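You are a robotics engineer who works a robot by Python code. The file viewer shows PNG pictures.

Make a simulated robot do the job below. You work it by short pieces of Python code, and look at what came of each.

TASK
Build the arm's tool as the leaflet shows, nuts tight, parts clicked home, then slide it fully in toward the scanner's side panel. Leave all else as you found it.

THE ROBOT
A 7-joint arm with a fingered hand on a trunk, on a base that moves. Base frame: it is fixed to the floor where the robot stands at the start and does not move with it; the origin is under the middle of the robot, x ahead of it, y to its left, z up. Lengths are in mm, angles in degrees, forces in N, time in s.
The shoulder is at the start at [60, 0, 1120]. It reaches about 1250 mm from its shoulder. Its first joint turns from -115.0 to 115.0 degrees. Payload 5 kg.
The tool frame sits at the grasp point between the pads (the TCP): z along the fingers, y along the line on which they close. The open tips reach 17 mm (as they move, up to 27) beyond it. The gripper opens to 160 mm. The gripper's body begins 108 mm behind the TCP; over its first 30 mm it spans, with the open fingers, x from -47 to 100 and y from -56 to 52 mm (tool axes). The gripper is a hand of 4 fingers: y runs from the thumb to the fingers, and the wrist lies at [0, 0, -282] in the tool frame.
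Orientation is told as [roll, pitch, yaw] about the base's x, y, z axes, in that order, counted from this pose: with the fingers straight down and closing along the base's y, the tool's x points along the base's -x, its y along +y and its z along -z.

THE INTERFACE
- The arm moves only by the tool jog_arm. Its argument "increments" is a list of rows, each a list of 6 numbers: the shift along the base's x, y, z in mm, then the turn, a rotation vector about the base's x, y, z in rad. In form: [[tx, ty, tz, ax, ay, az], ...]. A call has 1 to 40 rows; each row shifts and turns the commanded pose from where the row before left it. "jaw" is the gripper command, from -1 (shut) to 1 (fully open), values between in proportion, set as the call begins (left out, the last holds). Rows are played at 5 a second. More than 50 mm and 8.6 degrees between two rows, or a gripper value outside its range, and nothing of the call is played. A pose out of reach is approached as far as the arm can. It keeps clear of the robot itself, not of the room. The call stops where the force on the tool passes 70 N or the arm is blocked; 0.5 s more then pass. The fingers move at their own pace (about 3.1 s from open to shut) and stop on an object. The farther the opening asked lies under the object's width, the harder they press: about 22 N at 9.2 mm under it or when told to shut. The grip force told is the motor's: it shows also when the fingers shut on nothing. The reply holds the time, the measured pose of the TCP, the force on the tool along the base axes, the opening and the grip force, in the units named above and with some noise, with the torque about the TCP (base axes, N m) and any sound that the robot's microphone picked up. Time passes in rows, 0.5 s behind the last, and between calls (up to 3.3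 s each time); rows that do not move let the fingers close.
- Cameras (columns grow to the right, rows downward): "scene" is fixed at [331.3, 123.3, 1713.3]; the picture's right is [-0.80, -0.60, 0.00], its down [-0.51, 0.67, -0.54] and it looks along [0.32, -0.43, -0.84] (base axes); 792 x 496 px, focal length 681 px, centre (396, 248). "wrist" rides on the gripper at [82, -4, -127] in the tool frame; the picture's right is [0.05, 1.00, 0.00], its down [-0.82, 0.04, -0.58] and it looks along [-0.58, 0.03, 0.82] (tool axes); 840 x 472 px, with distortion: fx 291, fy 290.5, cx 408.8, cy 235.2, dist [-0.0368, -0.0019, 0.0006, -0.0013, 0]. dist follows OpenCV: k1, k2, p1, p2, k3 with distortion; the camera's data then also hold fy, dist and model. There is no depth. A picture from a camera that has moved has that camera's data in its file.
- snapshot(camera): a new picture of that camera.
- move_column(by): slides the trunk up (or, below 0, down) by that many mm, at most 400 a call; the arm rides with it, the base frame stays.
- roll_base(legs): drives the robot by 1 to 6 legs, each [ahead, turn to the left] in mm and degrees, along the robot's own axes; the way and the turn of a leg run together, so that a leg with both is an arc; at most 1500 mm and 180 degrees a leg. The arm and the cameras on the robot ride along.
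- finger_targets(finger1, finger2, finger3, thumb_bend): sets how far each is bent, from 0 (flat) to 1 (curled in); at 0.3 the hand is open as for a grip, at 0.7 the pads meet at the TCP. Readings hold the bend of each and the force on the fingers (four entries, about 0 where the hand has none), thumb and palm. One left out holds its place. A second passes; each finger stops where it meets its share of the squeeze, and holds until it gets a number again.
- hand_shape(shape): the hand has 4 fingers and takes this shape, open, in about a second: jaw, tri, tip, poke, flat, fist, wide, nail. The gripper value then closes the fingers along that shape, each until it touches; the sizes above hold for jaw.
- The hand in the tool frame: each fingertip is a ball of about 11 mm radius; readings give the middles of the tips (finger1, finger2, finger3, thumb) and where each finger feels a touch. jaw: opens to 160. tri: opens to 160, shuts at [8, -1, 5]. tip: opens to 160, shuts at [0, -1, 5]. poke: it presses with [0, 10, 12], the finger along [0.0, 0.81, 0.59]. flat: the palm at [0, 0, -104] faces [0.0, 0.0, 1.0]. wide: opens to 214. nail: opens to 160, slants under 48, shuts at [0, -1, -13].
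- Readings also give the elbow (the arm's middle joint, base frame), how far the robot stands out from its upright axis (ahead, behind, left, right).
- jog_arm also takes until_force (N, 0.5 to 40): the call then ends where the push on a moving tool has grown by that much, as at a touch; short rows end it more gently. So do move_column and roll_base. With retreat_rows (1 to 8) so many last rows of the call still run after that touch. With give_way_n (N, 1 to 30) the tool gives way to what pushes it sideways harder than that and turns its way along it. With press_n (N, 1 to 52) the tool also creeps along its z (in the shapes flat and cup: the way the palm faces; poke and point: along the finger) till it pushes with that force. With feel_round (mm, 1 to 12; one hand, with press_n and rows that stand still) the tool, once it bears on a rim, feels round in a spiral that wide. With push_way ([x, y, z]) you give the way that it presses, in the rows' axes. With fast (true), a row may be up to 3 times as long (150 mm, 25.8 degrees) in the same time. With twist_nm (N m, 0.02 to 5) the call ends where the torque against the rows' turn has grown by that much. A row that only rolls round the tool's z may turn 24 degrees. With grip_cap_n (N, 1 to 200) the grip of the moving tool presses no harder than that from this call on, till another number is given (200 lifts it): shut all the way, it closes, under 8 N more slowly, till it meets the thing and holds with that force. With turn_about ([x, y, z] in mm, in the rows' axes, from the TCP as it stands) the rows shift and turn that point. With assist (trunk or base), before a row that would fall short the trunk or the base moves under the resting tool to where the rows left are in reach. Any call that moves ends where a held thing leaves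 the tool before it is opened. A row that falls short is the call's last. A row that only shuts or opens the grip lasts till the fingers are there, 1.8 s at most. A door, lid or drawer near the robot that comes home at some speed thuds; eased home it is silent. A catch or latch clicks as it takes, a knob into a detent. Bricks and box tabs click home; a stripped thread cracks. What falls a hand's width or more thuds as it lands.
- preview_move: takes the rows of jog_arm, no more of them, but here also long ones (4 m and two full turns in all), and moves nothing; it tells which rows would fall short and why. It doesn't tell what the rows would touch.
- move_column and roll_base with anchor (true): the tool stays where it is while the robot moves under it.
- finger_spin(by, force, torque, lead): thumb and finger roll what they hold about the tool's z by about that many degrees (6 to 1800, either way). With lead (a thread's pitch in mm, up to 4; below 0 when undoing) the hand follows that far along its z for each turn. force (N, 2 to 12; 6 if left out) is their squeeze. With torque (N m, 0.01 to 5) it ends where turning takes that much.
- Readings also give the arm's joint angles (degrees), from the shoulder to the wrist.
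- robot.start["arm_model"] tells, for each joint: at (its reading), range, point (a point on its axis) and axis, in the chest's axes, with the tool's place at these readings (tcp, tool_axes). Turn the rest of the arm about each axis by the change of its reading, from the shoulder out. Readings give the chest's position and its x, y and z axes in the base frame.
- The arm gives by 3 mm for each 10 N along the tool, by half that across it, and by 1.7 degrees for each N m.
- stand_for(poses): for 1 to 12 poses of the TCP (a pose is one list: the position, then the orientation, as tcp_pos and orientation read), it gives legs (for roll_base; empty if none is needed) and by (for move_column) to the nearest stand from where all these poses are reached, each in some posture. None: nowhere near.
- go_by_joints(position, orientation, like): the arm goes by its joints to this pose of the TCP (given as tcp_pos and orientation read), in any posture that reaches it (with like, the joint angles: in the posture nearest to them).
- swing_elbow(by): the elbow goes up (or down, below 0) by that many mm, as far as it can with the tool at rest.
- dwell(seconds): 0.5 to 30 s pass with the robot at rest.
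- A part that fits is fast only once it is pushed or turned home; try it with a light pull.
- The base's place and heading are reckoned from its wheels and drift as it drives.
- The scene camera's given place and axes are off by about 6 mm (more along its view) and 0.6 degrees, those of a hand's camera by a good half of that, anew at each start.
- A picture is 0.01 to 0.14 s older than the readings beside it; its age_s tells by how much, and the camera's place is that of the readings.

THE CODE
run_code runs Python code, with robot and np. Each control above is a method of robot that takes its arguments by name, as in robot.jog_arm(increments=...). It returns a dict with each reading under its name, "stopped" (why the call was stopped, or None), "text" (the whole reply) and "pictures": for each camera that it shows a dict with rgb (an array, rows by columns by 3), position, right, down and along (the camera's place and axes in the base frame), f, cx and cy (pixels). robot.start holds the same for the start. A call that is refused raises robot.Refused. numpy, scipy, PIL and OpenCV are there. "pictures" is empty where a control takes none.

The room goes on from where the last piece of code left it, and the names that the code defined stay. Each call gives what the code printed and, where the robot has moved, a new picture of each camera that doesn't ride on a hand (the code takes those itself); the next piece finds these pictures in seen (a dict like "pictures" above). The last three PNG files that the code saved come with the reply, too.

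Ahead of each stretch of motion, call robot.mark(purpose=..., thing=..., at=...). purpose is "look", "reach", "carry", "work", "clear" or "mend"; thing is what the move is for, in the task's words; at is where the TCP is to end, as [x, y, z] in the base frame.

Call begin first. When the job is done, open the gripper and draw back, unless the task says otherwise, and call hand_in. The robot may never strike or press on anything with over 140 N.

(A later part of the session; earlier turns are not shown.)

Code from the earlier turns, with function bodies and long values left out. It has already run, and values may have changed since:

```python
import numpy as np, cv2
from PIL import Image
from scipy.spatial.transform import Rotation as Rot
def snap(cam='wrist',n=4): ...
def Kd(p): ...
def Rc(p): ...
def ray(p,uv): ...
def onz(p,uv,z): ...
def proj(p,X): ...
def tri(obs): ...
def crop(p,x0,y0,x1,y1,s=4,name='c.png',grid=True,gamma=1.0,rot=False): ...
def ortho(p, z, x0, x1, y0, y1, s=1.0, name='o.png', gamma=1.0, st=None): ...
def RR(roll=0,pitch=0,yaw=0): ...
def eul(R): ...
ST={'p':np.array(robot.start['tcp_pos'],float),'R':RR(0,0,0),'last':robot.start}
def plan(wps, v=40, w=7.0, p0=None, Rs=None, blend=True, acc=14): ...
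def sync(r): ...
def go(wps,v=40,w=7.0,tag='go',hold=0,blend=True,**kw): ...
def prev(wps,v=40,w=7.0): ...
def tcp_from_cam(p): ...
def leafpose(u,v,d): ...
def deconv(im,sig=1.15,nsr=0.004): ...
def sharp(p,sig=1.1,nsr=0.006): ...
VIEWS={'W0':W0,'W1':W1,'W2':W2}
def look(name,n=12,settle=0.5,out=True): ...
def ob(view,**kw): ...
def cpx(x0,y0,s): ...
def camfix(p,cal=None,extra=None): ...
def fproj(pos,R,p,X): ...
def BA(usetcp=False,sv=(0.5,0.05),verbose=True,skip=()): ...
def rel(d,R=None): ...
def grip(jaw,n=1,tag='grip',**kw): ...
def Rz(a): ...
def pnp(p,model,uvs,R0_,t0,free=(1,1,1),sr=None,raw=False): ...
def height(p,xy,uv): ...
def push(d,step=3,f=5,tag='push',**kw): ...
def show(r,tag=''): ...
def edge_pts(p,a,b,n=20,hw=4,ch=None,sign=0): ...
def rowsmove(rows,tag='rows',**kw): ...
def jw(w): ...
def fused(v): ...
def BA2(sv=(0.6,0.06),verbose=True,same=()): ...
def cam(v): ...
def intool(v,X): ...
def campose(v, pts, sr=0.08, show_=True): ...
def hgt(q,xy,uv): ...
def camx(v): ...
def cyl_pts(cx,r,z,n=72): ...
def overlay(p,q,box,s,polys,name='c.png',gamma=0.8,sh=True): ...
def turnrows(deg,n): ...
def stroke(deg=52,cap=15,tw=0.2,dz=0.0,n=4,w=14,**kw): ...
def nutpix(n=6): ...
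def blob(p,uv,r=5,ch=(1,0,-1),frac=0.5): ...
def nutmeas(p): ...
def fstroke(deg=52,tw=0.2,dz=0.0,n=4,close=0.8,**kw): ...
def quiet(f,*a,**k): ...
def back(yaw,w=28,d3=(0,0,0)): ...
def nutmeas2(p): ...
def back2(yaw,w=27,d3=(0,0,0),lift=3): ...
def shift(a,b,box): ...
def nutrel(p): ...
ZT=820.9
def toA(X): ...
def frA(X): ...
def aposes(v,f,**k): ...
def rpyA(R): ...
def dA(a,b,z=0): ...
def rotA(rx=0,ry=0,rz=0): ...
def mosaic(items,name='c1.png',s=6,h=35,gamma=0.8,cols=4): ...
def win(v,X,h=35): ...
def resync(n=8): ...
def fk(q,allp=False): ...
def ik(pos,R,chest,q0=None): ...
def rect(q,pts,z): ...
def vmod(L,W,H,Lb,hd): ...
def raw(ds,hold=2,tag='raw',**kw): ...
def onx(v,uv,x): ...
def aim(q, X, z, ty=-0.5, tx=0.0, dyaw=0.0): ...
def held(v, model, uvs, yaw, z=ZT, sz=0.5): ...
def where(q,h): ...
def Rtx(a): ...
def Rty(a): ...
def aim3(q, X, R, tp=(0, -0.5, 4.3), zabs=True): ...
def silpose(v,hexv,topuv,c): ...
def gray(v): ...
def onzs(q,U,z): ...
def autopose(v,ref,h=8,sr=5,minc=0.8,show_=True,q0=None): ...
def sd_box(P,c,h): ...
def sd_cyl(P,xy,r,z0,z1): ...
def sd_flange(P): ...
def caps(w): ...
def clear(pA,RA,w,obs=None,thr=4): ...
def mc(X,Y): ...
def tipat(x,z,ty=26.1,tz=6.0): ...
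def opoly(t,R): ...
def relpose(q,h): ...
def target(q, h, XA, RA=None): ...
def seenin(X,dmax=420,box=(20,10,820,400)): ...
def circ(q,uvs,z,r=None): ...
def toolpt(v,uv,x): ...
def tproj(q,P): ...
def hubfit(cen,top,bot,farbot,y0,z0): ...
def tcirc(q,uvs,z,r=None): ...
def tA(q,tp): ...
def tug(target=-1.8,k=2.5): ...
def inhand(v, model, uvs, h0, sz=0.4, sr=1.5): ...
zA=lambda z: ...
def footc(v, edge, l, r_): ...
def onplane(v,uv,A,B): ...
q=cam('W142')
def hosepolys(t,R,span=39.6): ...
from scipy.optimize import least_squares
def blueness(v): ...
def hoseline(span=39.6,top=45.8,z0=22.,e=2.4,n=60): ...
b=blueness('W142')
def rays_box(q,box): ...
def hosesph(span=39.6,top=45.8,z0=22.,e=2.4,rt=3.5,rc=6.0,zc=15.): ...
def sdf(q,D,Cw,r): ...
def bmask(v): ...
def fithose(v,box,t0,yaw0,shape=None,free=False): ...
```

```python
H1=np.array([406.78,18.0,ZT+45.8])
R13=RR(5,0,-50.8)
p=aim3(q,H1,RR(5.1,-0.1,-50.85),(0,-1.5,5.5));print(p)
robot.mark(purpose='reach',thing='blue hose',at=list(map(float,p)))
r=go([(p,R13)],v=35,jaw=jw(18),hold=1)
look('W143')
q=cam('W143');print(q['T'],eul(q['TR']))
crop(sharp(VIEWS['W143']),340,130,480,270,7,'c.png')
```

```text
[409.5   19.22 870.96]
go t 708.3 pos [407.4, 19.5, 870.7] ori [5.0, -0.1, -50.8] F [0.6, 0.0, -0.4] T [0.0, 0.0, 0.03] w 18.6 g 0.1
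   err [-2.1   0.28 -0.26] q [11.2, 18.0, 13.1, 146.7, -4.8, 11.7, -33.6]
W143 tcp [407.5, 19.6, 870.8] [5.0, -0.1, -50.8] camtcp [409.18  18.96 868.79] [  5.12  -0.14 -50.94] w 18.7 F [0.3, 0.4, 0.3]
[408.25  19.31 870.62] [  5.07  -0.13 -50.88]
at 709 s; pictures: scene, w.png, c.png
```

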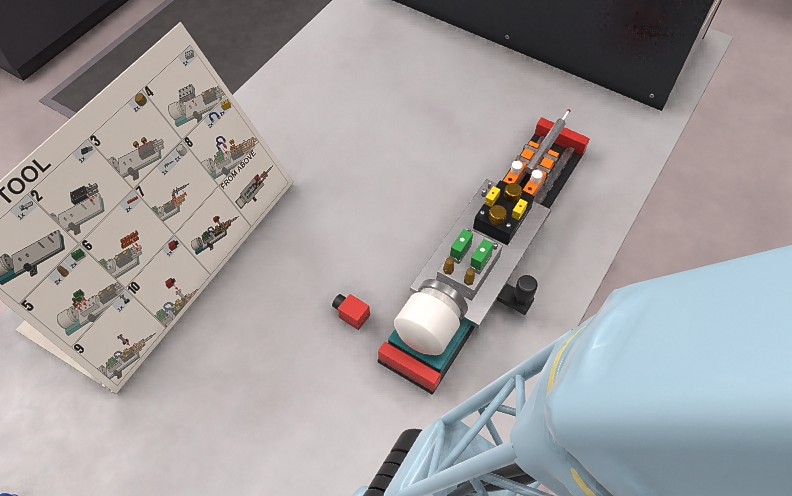

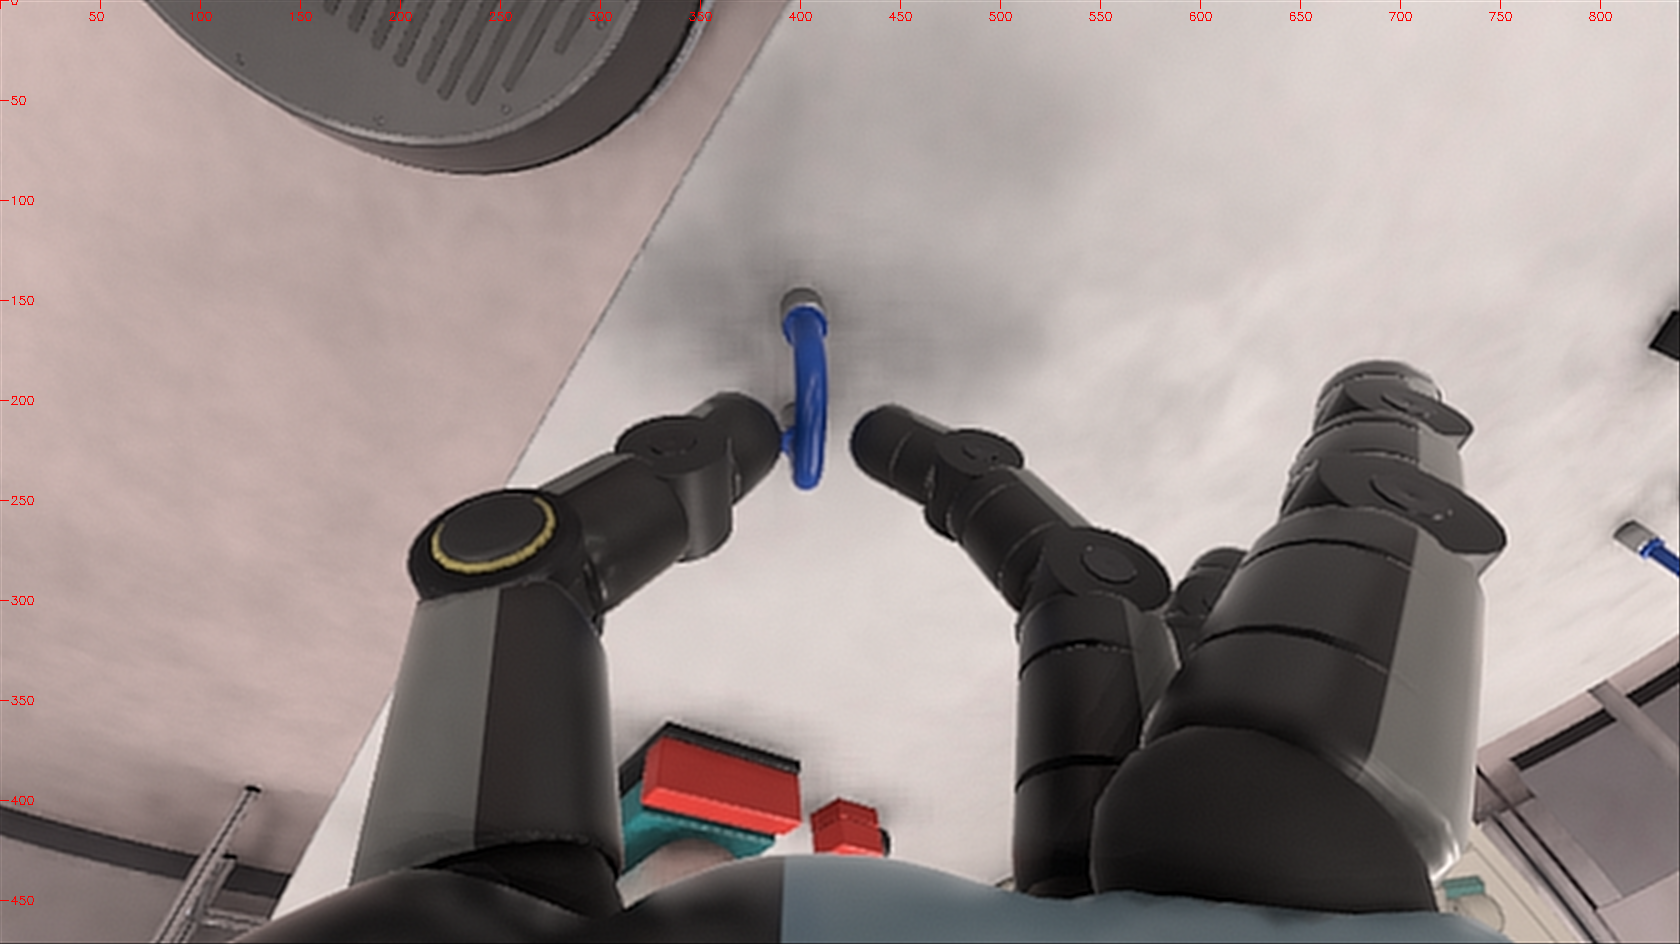

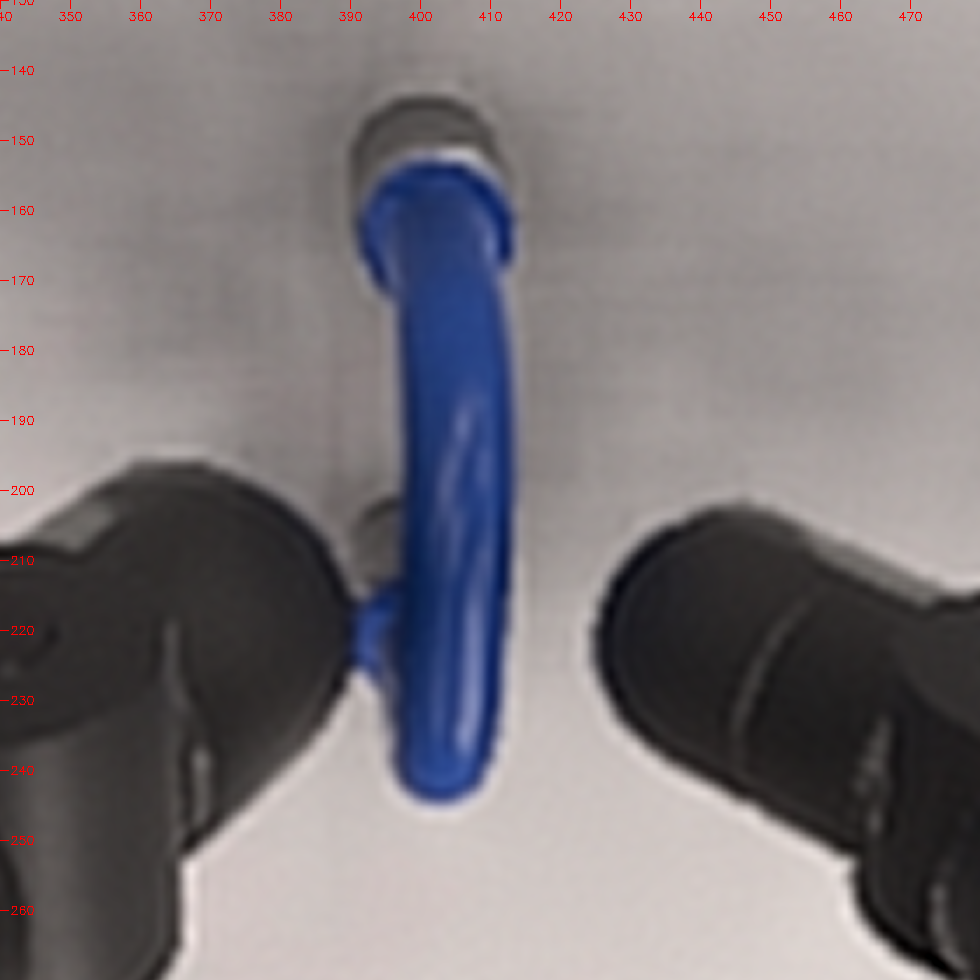

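```python
def fithose2(vs,boxes,t0,yaw0,x0shape=(39.6,45.8,22.,2.4,4.0,6.2,13)):
    data=[]
    for v,box in zip(vs,boxes):
        q=cam(v);U,D=rays_box(q,box);B=bmask(v)[U[:,1].astype(int),U[:,0].astype(int)];data.append((q,D,B,box))
    def f(x):
        C,r=hosesph(39.6,x[3],22.,x[4],x[5],x[6],x[7]);out=[]
        for i,(q,D,B,box) in enumerate(data):
            off=np.r_[x[8:10],0]*(i>0)
            s=sdf(q,D,C@Rz(x[2]).T+np.r_[x[:2],ZT]+off,r);out.append(1/(1+np.exp(np.clip(s/0.6,-30,30)))-B)
        return np.concatenate(out+[x[8:10]*0.5])
    s=least_squares(f,np.r_[t0[:2],yaw0,45.8,2.4,4,6.2,13,0,0],loss='soft_l1',f_scale=0.2);print(s.x,np.sqrt(np.mean(s.fun**2)));return s.x
x=fithose('W143',(386,146,420,250),[406.8,18.0],-50.9,free=True)
print('apex in tool',(np.r_[x[:2],ZT+45.8]-q['T'])@q['TR'])
x2=fithose2(['W143','W142'],[(386,146,420,250),(380,122,414,214)],[406.8,18.0],-50.9)
print(ST['last']['fingertips'])
```

```text
W143 [407.07  18.81 -51.08   3.96   6.51  14.38] rms 0.09199549418628734
apex in tool [ 0.37 -1.58  3.79]
[407.34  18.82 -50.57  42.51   3.11   4.03   6.43  13.56  -0.57  -0.6 ] 0.07509495044511084
[[30.3, 125.2, -15.3], [0.1, 19.2, 5.8], [-30.3, 121.1, -12.0], [-0.2, -22.4, 4.1]]
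at 709 s; pictures: fit.png
```

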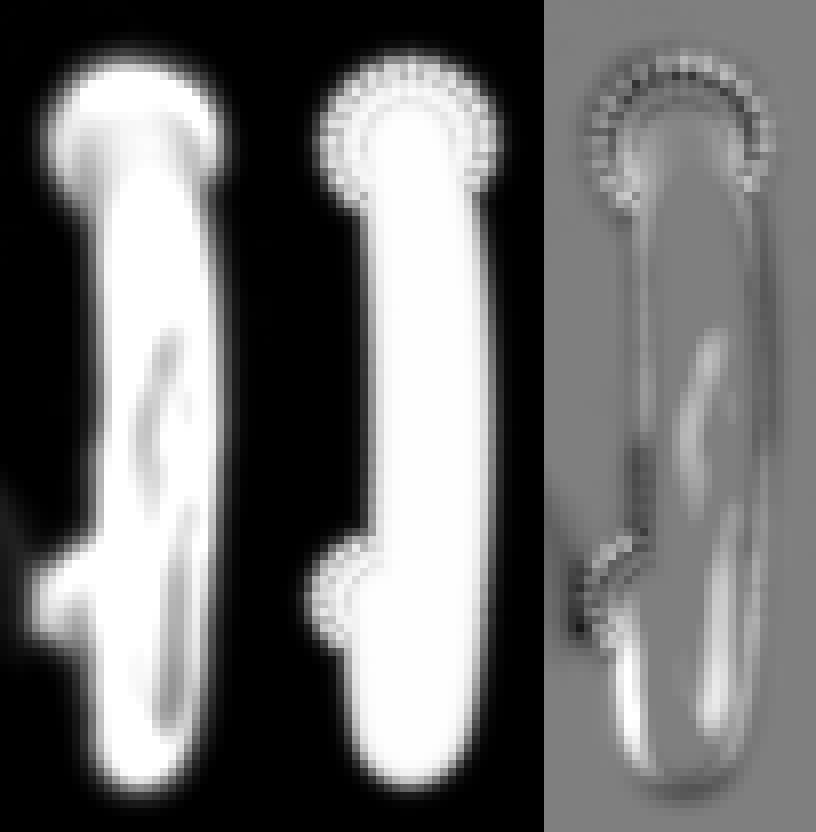

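```python
r=raw([[-0.75,-0.6,1.0]],hold=1)
look('W144',out=False)
q=cam('W144');print(q['T'],eul(q['TR']))
x=fithose('W144',(386,146,422,250),[406.8,18.0],-50.9,free=True)
print('apex in tool',(np.r_[x[:2],ZT+45.8]-q['T'])@q['TR'])
crop(sharp(VIEWS['W144']),340,130,480,270,7,'c.png')
```

```text
raw t 710.1 pos [408.6, 16.5, 872.7] ori [5.0, -0.1, -50.8] F [-0.2, -0.3, -0.5] T [0.0, 0.01, 0.01] w 18.7 g 0.2
W144 tcp [408.6, 16.5, 872.7] [5.0, -0.1, -50.8] camtcp [408.57  18.06 871.62] [  5.2   -0.07 -50.86] w 18.7 F [-0.4, -0.1, 0.7]
[408.59  17.2  872.66] [  5.12  -0.08 -50.84]
W144 [408.65  16.83 -51.02   3.98   6.54  13.93] rms 0.09242854251245419
apex in tool [-0.32 -0.72  5.92]
at 711 s; pictures: scene, fit.png, c.png
```

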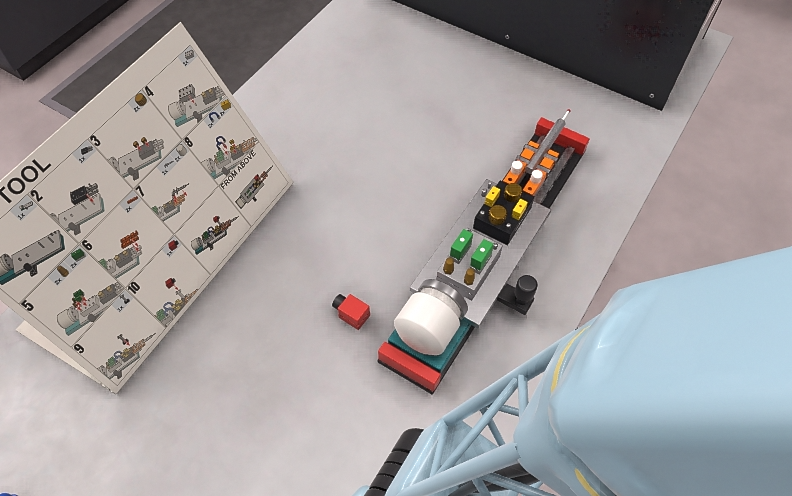

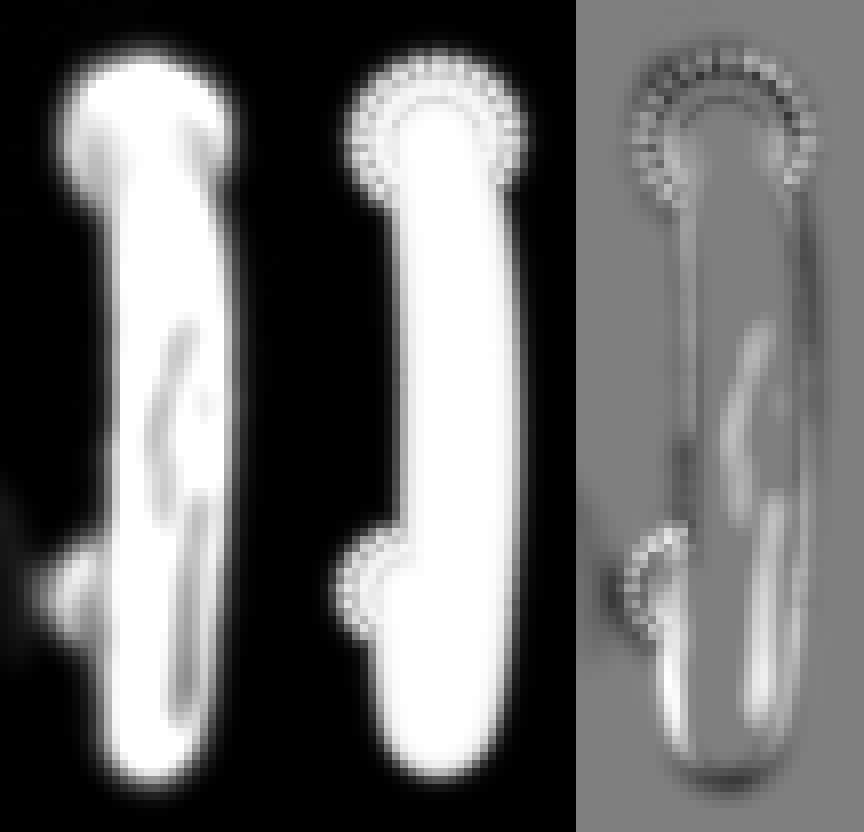

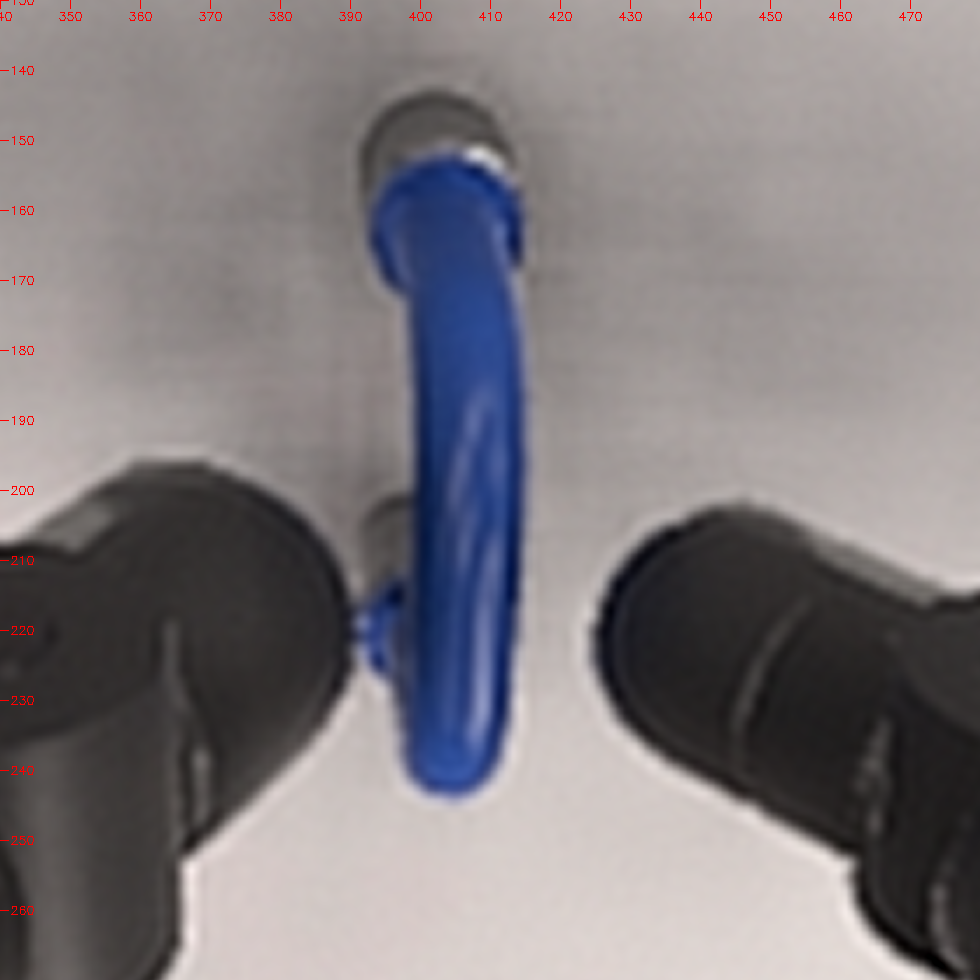

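```python
r=grip(-1,n=1,grip_cap_n=7)
look('W145',out=False)
crop(sharp(VIEWS['W145']),340,130,480,270,7,'c.png')
print(ST['last']['fingertips'],ST['last']['finger forces'])
```

```text
grip t 712.1 pos [408.6, 16.5, 872.2] ori [5.0, -0.1, -50.8] F [-0.1, -0.3, 0.1] T [-0.03, 0.0, -0.02] w 4.9 g 7.3
   >> mean force: [-0.21, -0.07, 0.25] | touch: [-, [-0.3, 5.0, 7.7], -, [-0.7, -3.5, 6.5]]
   tips [[30.5, 112.0, -4.5], [0.5, 12.1, 6.2], [-30.2, 110.6, -4.0], [0.6, -13.6, 3.8]] ff [0.0, 5.8, 0.0, 0.1, 5.7, 0.0]
W145 tcp [408.6, 16.5, 872.2] [5.0, -0.1, -50.8] camtcp [408.59  18.08 871.12] [  5.2   -0.08 -50.86] w 4.9 F [-0.8, 0.1, 0.1]
[[29.9, 99.7, 3.1], [0.5, 12.1, 6.2], [-30.0, 107.7, -1.5], [0.6, -13.6, 3.8]] [0.0, 5.9, 0.0, 0.0, 5.6, 0.0]
at 713 s; pictures: scene, c.png
```

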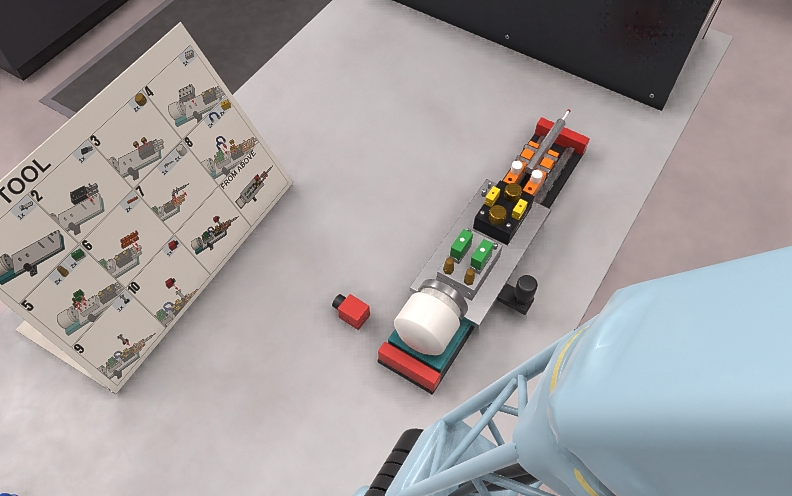

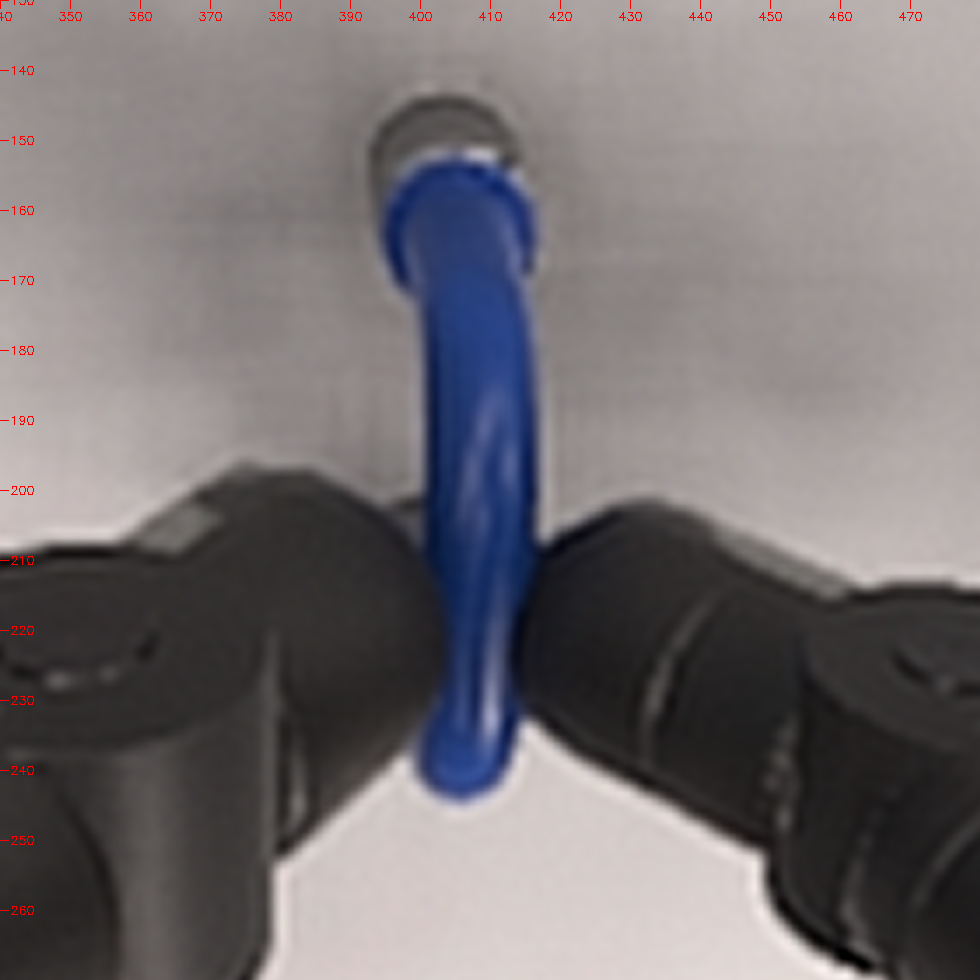

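```python
import re
def touches(n=5):
    A=[];B=[];TP=[]
    for i in range(n):
        r=robot.dwell(seconds=0.5);ST['last']=r
        t=r.get('touch');
        if i==0: print(t)
        try: A.append(t[1]);B.append(t[3]);TP.append(r['fingertips'])
        except Exception as e: print(e)
    print('finger',np.mean(A,0),np.std(A,0),'thumb',np.mean(B,0),np.std(B,0),'tips',np.mean(TP,0)[[1,3]],r['gripper_width'],r['finger forces'])
touches(3)
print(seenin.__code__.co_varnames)
```

```text
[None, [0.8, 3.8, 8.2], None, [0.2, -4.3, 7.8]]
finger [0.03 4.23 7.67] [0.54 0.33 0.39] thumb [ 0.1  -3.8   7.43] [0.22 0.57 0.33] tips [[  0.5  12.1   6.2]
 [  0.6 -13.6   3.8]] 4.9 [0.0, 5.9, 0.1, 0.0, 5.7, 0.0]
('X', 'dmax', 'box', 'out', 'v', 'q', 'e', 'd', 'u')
at 714 s; pictures: scene
```

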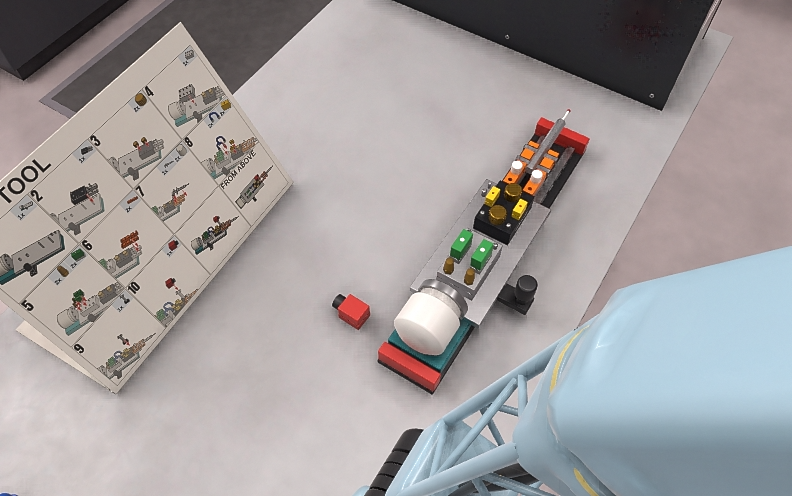

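```python
r=raw([[0,0,0],[0,0,-1.2],[0,0,-1.2]],hold=1,jaw=jw(12))
r=grip(-1,n=1,grip_cap_n=7)
touches(2)
look('W146',settle=0,out=False)
crop(sharp(VIEWS['W146']),340,130,480,270,7,'c.png')
```

```text
raw t 716.5 pos [408.5, 18.3, 868.5] ori [5.2, 0.3, -50.7] F [-0.5, -0.2, -0.5] T [0.02, -0.01, 0.01] w 11.1 g 0.0
grip t 717.6 pos [408.3, 18.3, 868.3] ori [5.1, 0.3, -50.8] F [-0.8, -0.7, 0.4] T [0.02, -0.01, 0.02] w 6.4 g 7.5
   >> mean force: [-0.18, -0.02, 0.45] | touch: [-, [0.7, 4.7, 5.7], -, [0.1, -5.2, 4.1]]
   tips [[30.0, 109.9, -2.6], [-0.5, 12.2, 6.1], [-30.0, 112.3, -5.6], [0.2, -15.2, 5.0]] ff [0.1, 5.4, 0.0, 0.1, 5.4, 0.1]
[None, [-0.3, 3.8, 5.6], None, [-0.1, -4.6, 4.7]]
finger [-0.4   3.85  5.35] [0.1  0.05 0.25] thumb [ 0.05 -4.6   4.95] [0.15 0.   0.25] tips [[ -0.5  12.2   6.1]
 [  0.2 -15.2   5. ]] 6.1 [0.0, 5.6, 0.0, 0.0, 5.5, 0.0]
W146 tcp [408.3, 18.3, 868.3] [5.2, 0.3, -50.9] camtcp [407.67  18.18 868.78] [  5.26   0.38 -50.83] w 6.1 F [0.2, -0.2, 0.0]
at 719 s; pictures: scene, c.png
```

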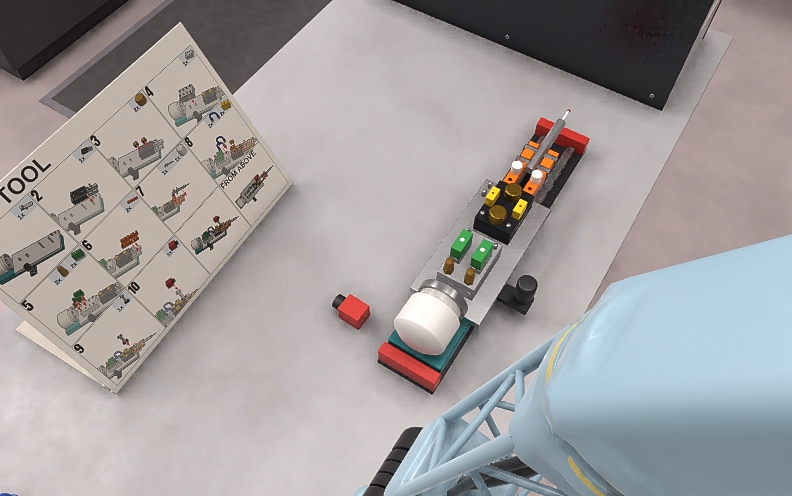

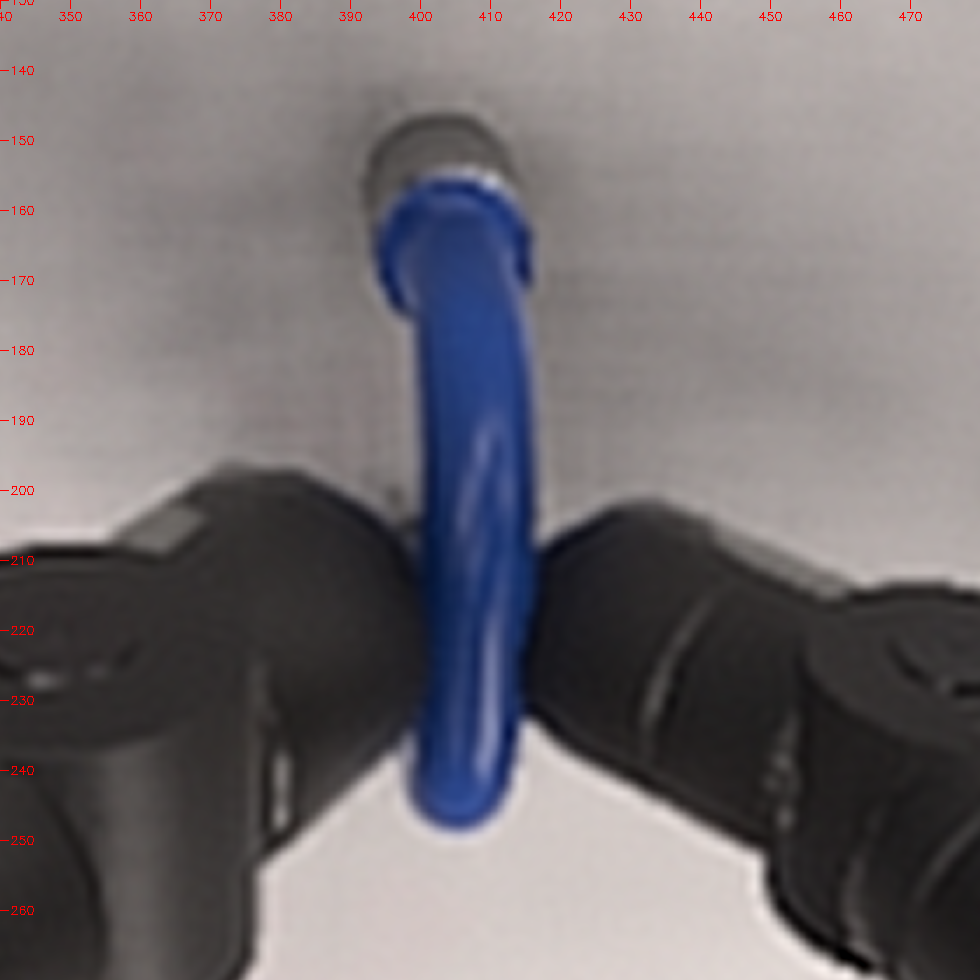

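```python
print(seenin([407,18,845],420));print(seenin([824.5,263.8,845],520))
```

```text
[('W11', 383, 350, 298), ('W12', 379, 390, 279), ('W28', 497, 377, 412), ('W45', 264, 293, 288), ('W46', 242, 334, 264), ('W52', 393, 277, 233), ('W53', 386, 320, 203), ('W54', 386, 320, 203), ('W63', 414, 394, 401), ('W72', 304, 331, 299), ('W73', 297, 369, 280), ('W74', 300, 366, 281), ('W75', 332, 367, 276), ('W76', 312, 373, 276), ('W77', 303, 384, 274), ('W78', 300, 385, 274), ('W79', 299, 386, 274), ('W142', 396, 172, 213), ('W143', 401, 202, 174), ('W144', 402, 197, 175), ('W145', 402, 198, 175), ('W146', 402, 203, 172)]
[('W3', 600, 120, 327)]
at 719 s; pictures: none, as the robot has not moved
```

```python
f=mosaic([(v,[407,18,845]) for v in ['W52','W53','W46','W11','W73','W12']],s=7,h=42,cols=3)
```

```text
0 W52 (np.int64(352), np.int64(236), np.int64(436), np.int64(320))
1 W53 (np.int64(344), np.int64(279), np.int64(428), np.int64(363))
2 W46 (np.int64(200), np.int64(293), np.int64(284), np.int64(377))
3 W11 (np.int64(341), np.int64(309), np.int64(425), np.int64(393))
4 W73 (np.int64(256), np.int64(327), np.int64(340), np.int64(411))
5 W12 (np.int64(338), np.int64(349), np.int64(422), np.int64(433))
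at 719 s; pictures: c1.png
```

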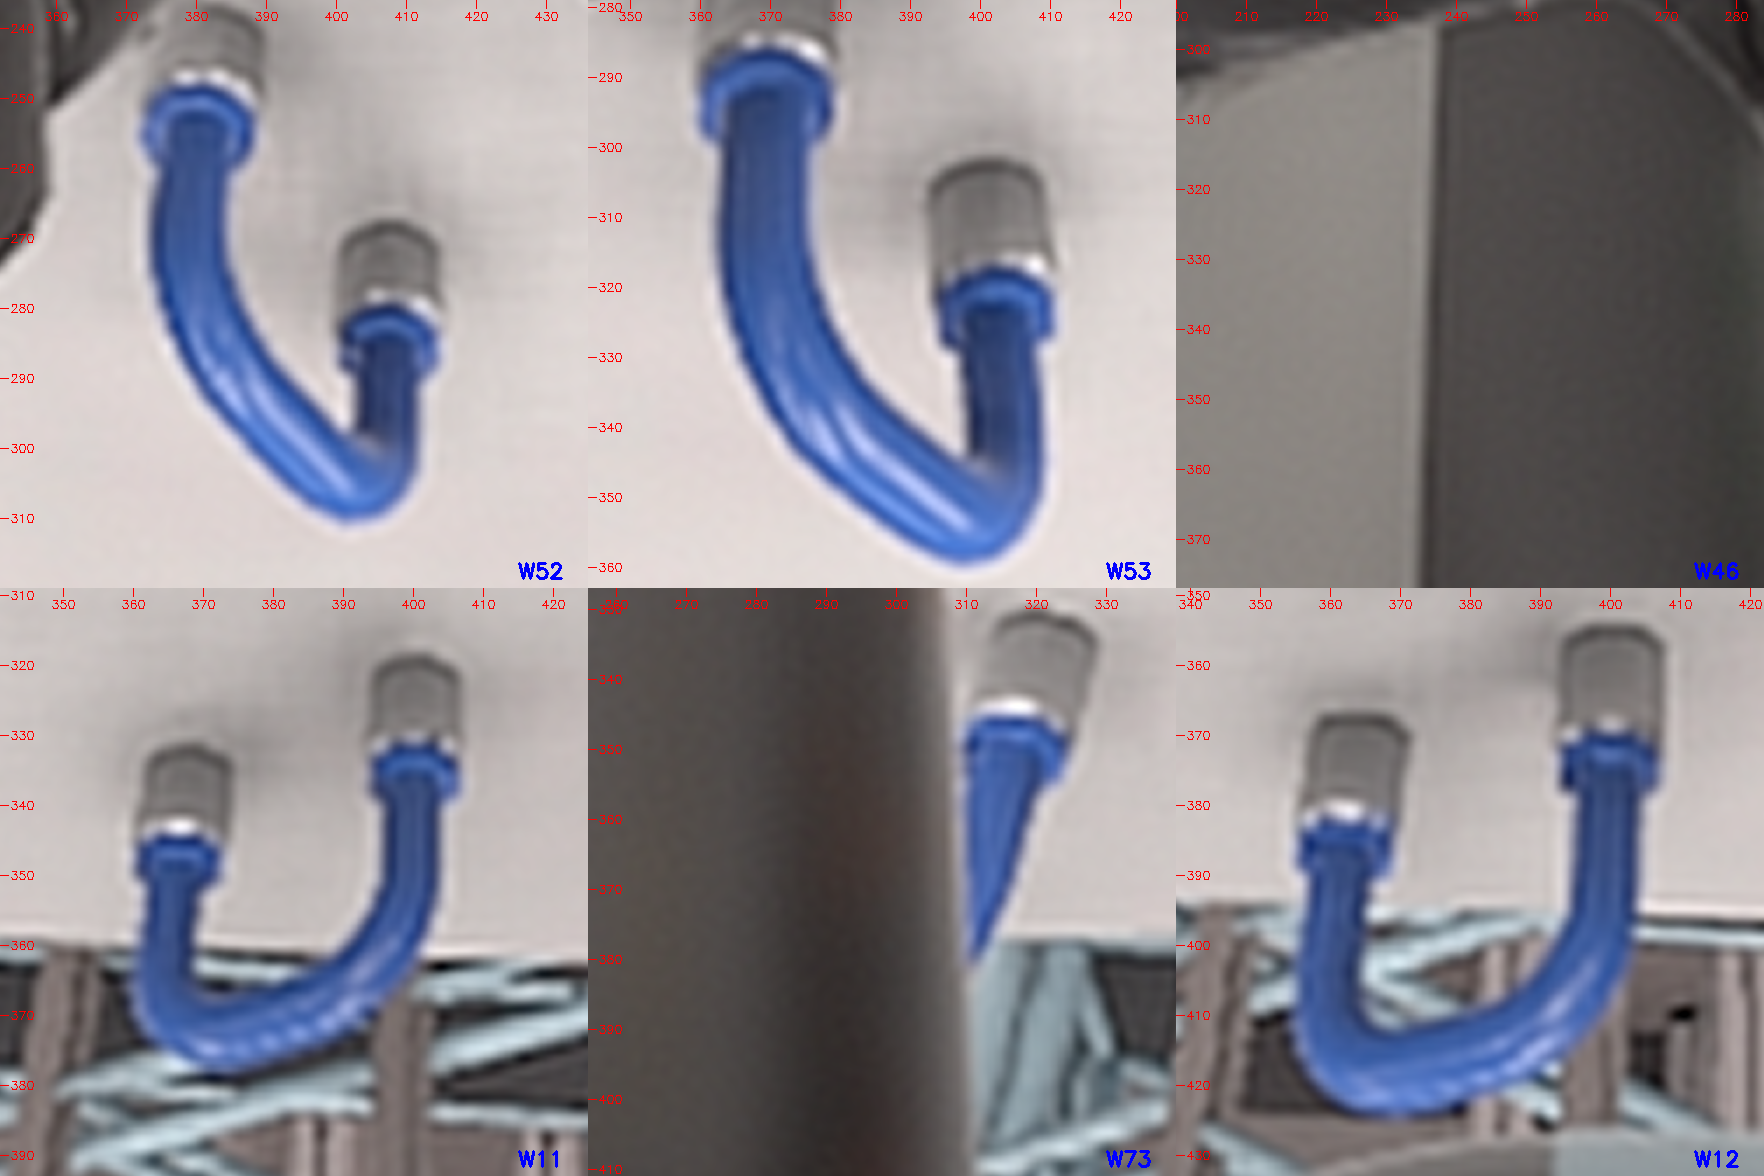

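```python
TH=np.linspace(0,2*np.pi,32,endpoint=False)
def normxy(q,X):
    Xc=(X-q['position'])@Rc(q);return Xc[:,:2]/Xc[:,2:]
def cyl_sdf(q,N,c,ax,r,z0,z1,R,t):
    P=np.r_[np.c_[c+r*np.cos(TH),r*np.sin(TH),0*TH+z0],np.c_[c+r*np.cos(TH),r*np.sin(TH),0*TH+z1]]@R.T+t
    u=normxy(q,P);d=np.c_[np.cos(TH2),np.sin(TH2)]
    return ((N@d.T)-(u@d.T).max(0)).max(1)*q['f']
TH2=np.linspace(0,2*np.pi,48,endpoint=False)
def hose_sdf(q,D,N,sh,R,t):
    span,top,z0,e,rt,rc,zc0,zc1=sh
    C=hoseline(span,top,z0,e,n=80);s=sdf(q,D,C@R.T+t,rt)
    for c in(-span/2,span/2): s=np.minimum(s,cyl_sdf(q,N,c,None,rc,zc0,zc1,R,t))
    return s
def prep(v,box,q=None):
    q=q or cam(v);U,D=rays_box(q,box);Dc=D@Rc(q);N=Dc[:,:2]/Dc[:,2:]
    a=VIEWS[v]['rgb'].astype(float)[U[:,1].astype(int),U[:,0].astype(int)]
    return dict(q=q,U=U,D=D,N=N,a=a,box=box)
def bm2(d):
    c=d['a'][:,2]-d['a'][:,0];lo=np.median(c[c<10]);hi=np.percentile(c[c>40],40);return np.clip((c-lo)/(hi-lo),0,1)
data=[prep(v,b) for v,b in [('W52',(366,242,422,316)),('W53',(354,280,416,366)),('W142',(380,122,414,214)),('W143',(386,146,420,250)),('W144',(386,146,422,250))]]
for d in data:d['B']=bm2(d)
def f(x):
    out=[]
    for i,d in enumerate(data):
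        s=hose_sdf(d['q'],d['D'],d['N'],x[:8],Rz(x[8]),np.r_[x[9+2*i:11+2*i],ZT]);out.append(1/(1+np.exp(np.clip(s/0.55,-30,30)))-d['B'])
    return np.concatenate(out)
s=least_squares(f,np.r_[39.6,43,28,2.3,4,6,13,15.5,-50.8,[407,18]*5],loss='soft_l1',f_scale=0.2,max_nfev=30);print(np.round(s.x,2),np.sqrt(np.mean(s.fun**2)))
ims=[];k=0
for d in data:
    b=d['box'];h,w=b[3]-b[1],b[2]-b[0];im=np.zeros((104,w));im[:h]=(0.5+s.fun[k:k+h*w]).reshape(h,w);k+=h*w;ims.append(im)
im=np.concatenate(ims,1);Image.fromarray(np.uint8(np.clip(im,0,1)*255)).resize((im.shape[1]*7,im.shape[0]*7),Image.NEAREST).save('fit.png')
HS=s.x[:8].copy()
```

```text
[ 39.8   45.26  23.12   3.01   4.21   6.36  15.17  17.25 -50.64 407.42  18.2  407.48  19.96 406.31  18.68 406.57  19.48 408.09  17.54] 0.07127361243468842
at 719 s; pictures: fit.png
```

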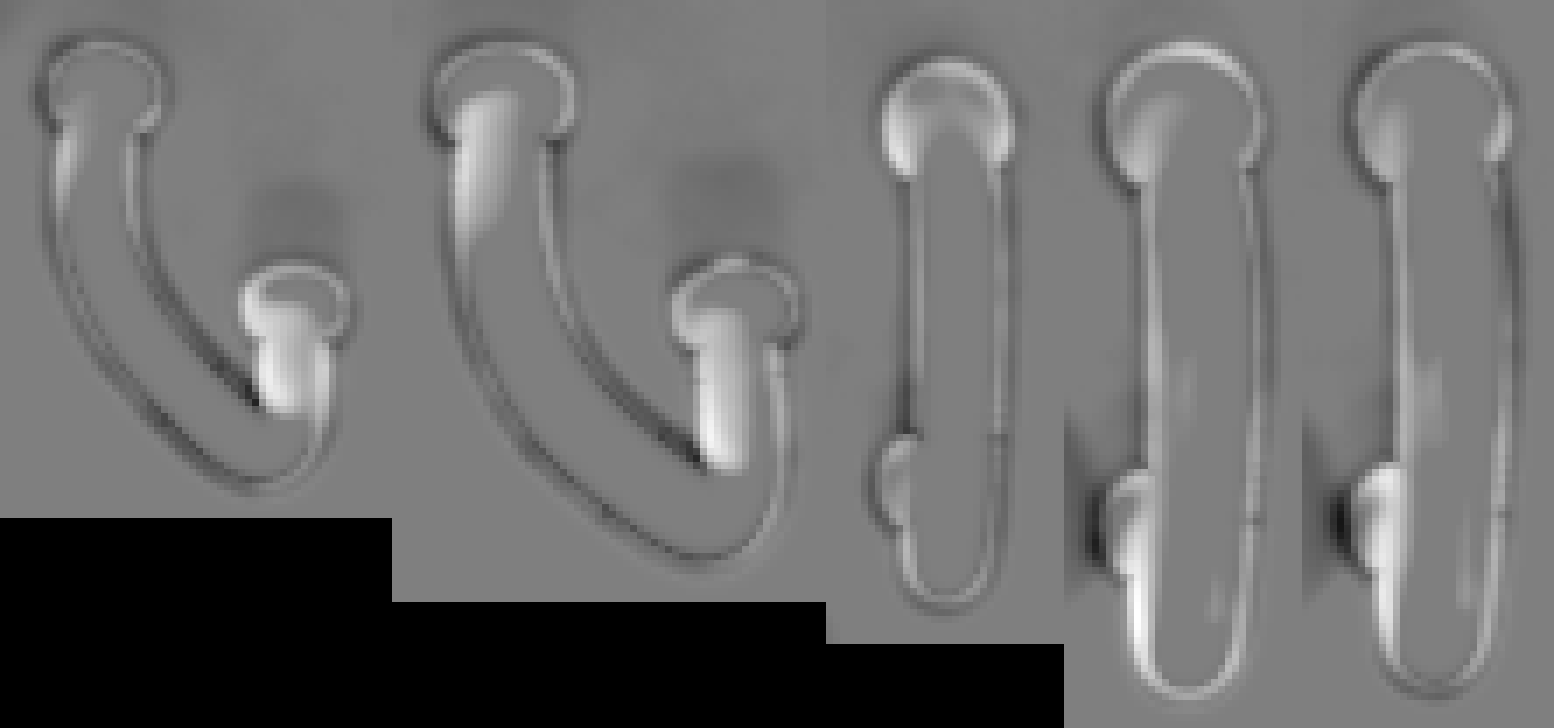

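```python
from scipy.ndimage import map_coordinates,gaussian_filter
def edgefit_pts(q,R,t,sh=None):
    # silhouette points of the hose model: (3D point in part frame, image normal, tag)
    span,top,z0,e,rt,rc,zc0,zc1=HS if sh is None else sh
    cpos=(q['position']-t)@R;out=[]
    C=hoseline(span,top,z0,e,n=200);L=np.r_[0,np.cumsum(np.linalg.norm(np.diff(C,axis=0),axis=1))]
    for l in np.arange(14,L[-1]-10,2.0):
        c=np.array([np.interp(l,L,C[:,k]) for k in range(3)]);c2=np.array([np.interp(l+.3,L,C[:,k]) for k in range(3)])
        tg=(c2-c)/np.linalg.norm(c2-c);vd=(c-cpos)/np.linalg.norm(c-cpos);n=np.cross(tg,vd);n/=np.linalg.norm(n)
        for sg in(-1,1): out.append((c+sg*4.0*n,sg*n,'tube'))
    for sx in(-1,1):
        for z,r,tag,sel in((0,6.4,'foot',1),(zc1,6.2,'collar',0)):
            c=np.array([sx*span/2,0,z]);vd=(c-cpos)/np.linalg.norm(c-cpos);a0=np.arctan2(-vd[1],-vd[0])
            for da in (np.radians([-88,-66,-44,-22,0,22,44,66,88]) if sel else np.radians([-105,-90,90,105])):
                n=np.array([np.cos(a0+da),np.sin(a0+da),0]);out.append((c+r*n,n,tag))
    return out
def visible(q,R,t,pts,tipsT=None):
    P=np.array([p[0] for p in pts])@R.T+t;V=P-q['position'];D=V/np.linalg.norm(V,axis=1)[:,None];N=normxy(q,P)
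    s=hose_sdf(q,D,N,np.r_[HS[:4],4.0,6.2,HS[6:]],R,t);return s>-0.35
def measure(v,q,R,t,pts,w=2.2):
    a=VIEWS[v]['rgb'].astype(float);g=a[...,0]*0.6+a[...,1]*0.4;out=[]
    for X,n,tag in pts:
        u=proj(q,np.array([X,X+0.5*n])@R.T+t);nn=(u[1]-u[0])/np.linalg.norm(u[1]-u[0]);ss=np.arange(-w-1,w+1.01,0.1)
        tt=np.array([-nn[1],nn[0]]);pr=np.mean([map_coordinates(g,((u[0]+k*tt)+ss[:,None]*nn)[:,::-1].T,order=3,prefilter=False) for k in(-.7,0,.7)],0)
        gr=np.gradient(pr)/0.1;gr[:10]=0;gr[-10:]=0;i=np.argmax(gr);out.append((u[0]+ss[i]*nn,nn,gr[i],ss[i]))
    return out
def hosepose(v,t0,R0,q=None,sz=0.3,spitch=0.5,sroll=3,excl=None,draw=True,minc=6):
    q=q or cam(v);t,R=np.array(t0,float),R0.copy()
    for it in range(3):
        pts=edgefit_pts(q,R,t);ok=visible(q,R,t,pts);pts=[p for p,o in zip(pts,ok) if o]
        m=measure(v,q,R,t,pts,w=3 if it==0 else 1.6)
        keep=[i for i,mm in enumerate(m) if mm[2]>minc and not(excl and excl(mm[0]))]
        X=np.array([pts[i][0] for i in keep]);U=np.array([m[i][0] for i in keep]);Nn=np.array([m[i][1] for i in keep]);tg=np.array([['tube','foot','collar'].index(pts[i][2]) for i in keep])
        def f(x):
            Rr=R0@Rot.from_rotvec(np.radians(x[3:6])).as_matrix()
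            return np.r_[(((proj(q,X@Rr.T+t0+x[:3])-U)*Nn).sum(1)+x[6:][tg])/0.25,x[2]/sz,x[3]/sroll,x[4]/spitch,x[6:]/0.5]
        s=least_squares(f,np.zeros(9),loss='soft_l1');t=t0+s.x[:3];R=R0@Rot.from_rotvec(np.radians(s.x[3:6])).as_matrix()
    cov=np.linalg.inv(s.jac.T@s.jac)
    print(v,'d',np.round(s.x,2),'sd',np.round(np.sqrt(np.diag(cov))[:6],2),'n',len(keep),'rms',np.round(np.std(s.fun[:len(keep)])*0.25,2),'| in tool',np.round((t-q['T'])@q['TR'],2))
    if draw:
        u=proj(q,X@R.T+t);b=(int(u[:,0].min()-15),int(u[:,1].min()-8),int(u[:,0].max()+15),int(u[:,1].max()+8));sc=8
        out=crop(VIEWS[v],*b,sc,None,gamma=0.8)
        for a,c in zip(u,U):
            cv2.circle(out,tuple(np.int32((a-b[:2])*sc)),2,(255,0,0),-1);cv2.circle(out,tuple(np.int32((c-b[:2])*sc)),2,(0,255,0),-1)
        Image.fromarray(out).save('fit_%s.png'%v)
    return t,R
exf=lambda u:(203<u[1]<238)
for v,t0 in [('W143',[406.6,19.4]),('W144',[408.1,17.5]),('W146',[407.9,17.9])]:
    t,R=hosepose(v,np.r_[t0,ZT],Rz(-50.64),excl=exf if v=='W146' else (lambda u:(205<u[1]<236 and u[0]<401)))
    print(t,np.degrees(Rot.from_matrix(R).as_euler('xyz')))
```

```text
W143 d [ 0.5  -0.65 -0.94 -0.13 -0.64  0.14  0.2   0.64  0.27] sd [0.35 0.28 0.64 0.14 0.47 0.13] n 55 rms 0.17 | in tool [ 0.4  -5.73 50.34]
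[407.1   18.75 819.96] [ -0.13  -0.64 -50.5 ]
W144 d [ 0.23 -0.42 -0.15 -0.09 -0.8   0.17  0.18  0.66  0.35] sd [0.22 0.17 0.3  0.14 0.44 0.13] n 55 rms 0.19 | in tool [ 0.14 -4.91 51.68]
[408.33  17.08 820.75] [ -0.1   -0.8  -50.47]
W146 d [ 0.05  0.45 -0.22 -0.11 -0.3   0.1   0.16  0.54  0.34] sd [0.26 0.21 0.38 0.16 0.53 0.15] n 41 rms 0.26 | in tool [-0.17 -4.35 47.61]
[407.95  18.35 820.68] [ -0.11  -0.3  -50.54]
at 719 s; pictures: fit_W143.png, fit_W144.png, fit_W146.png
```

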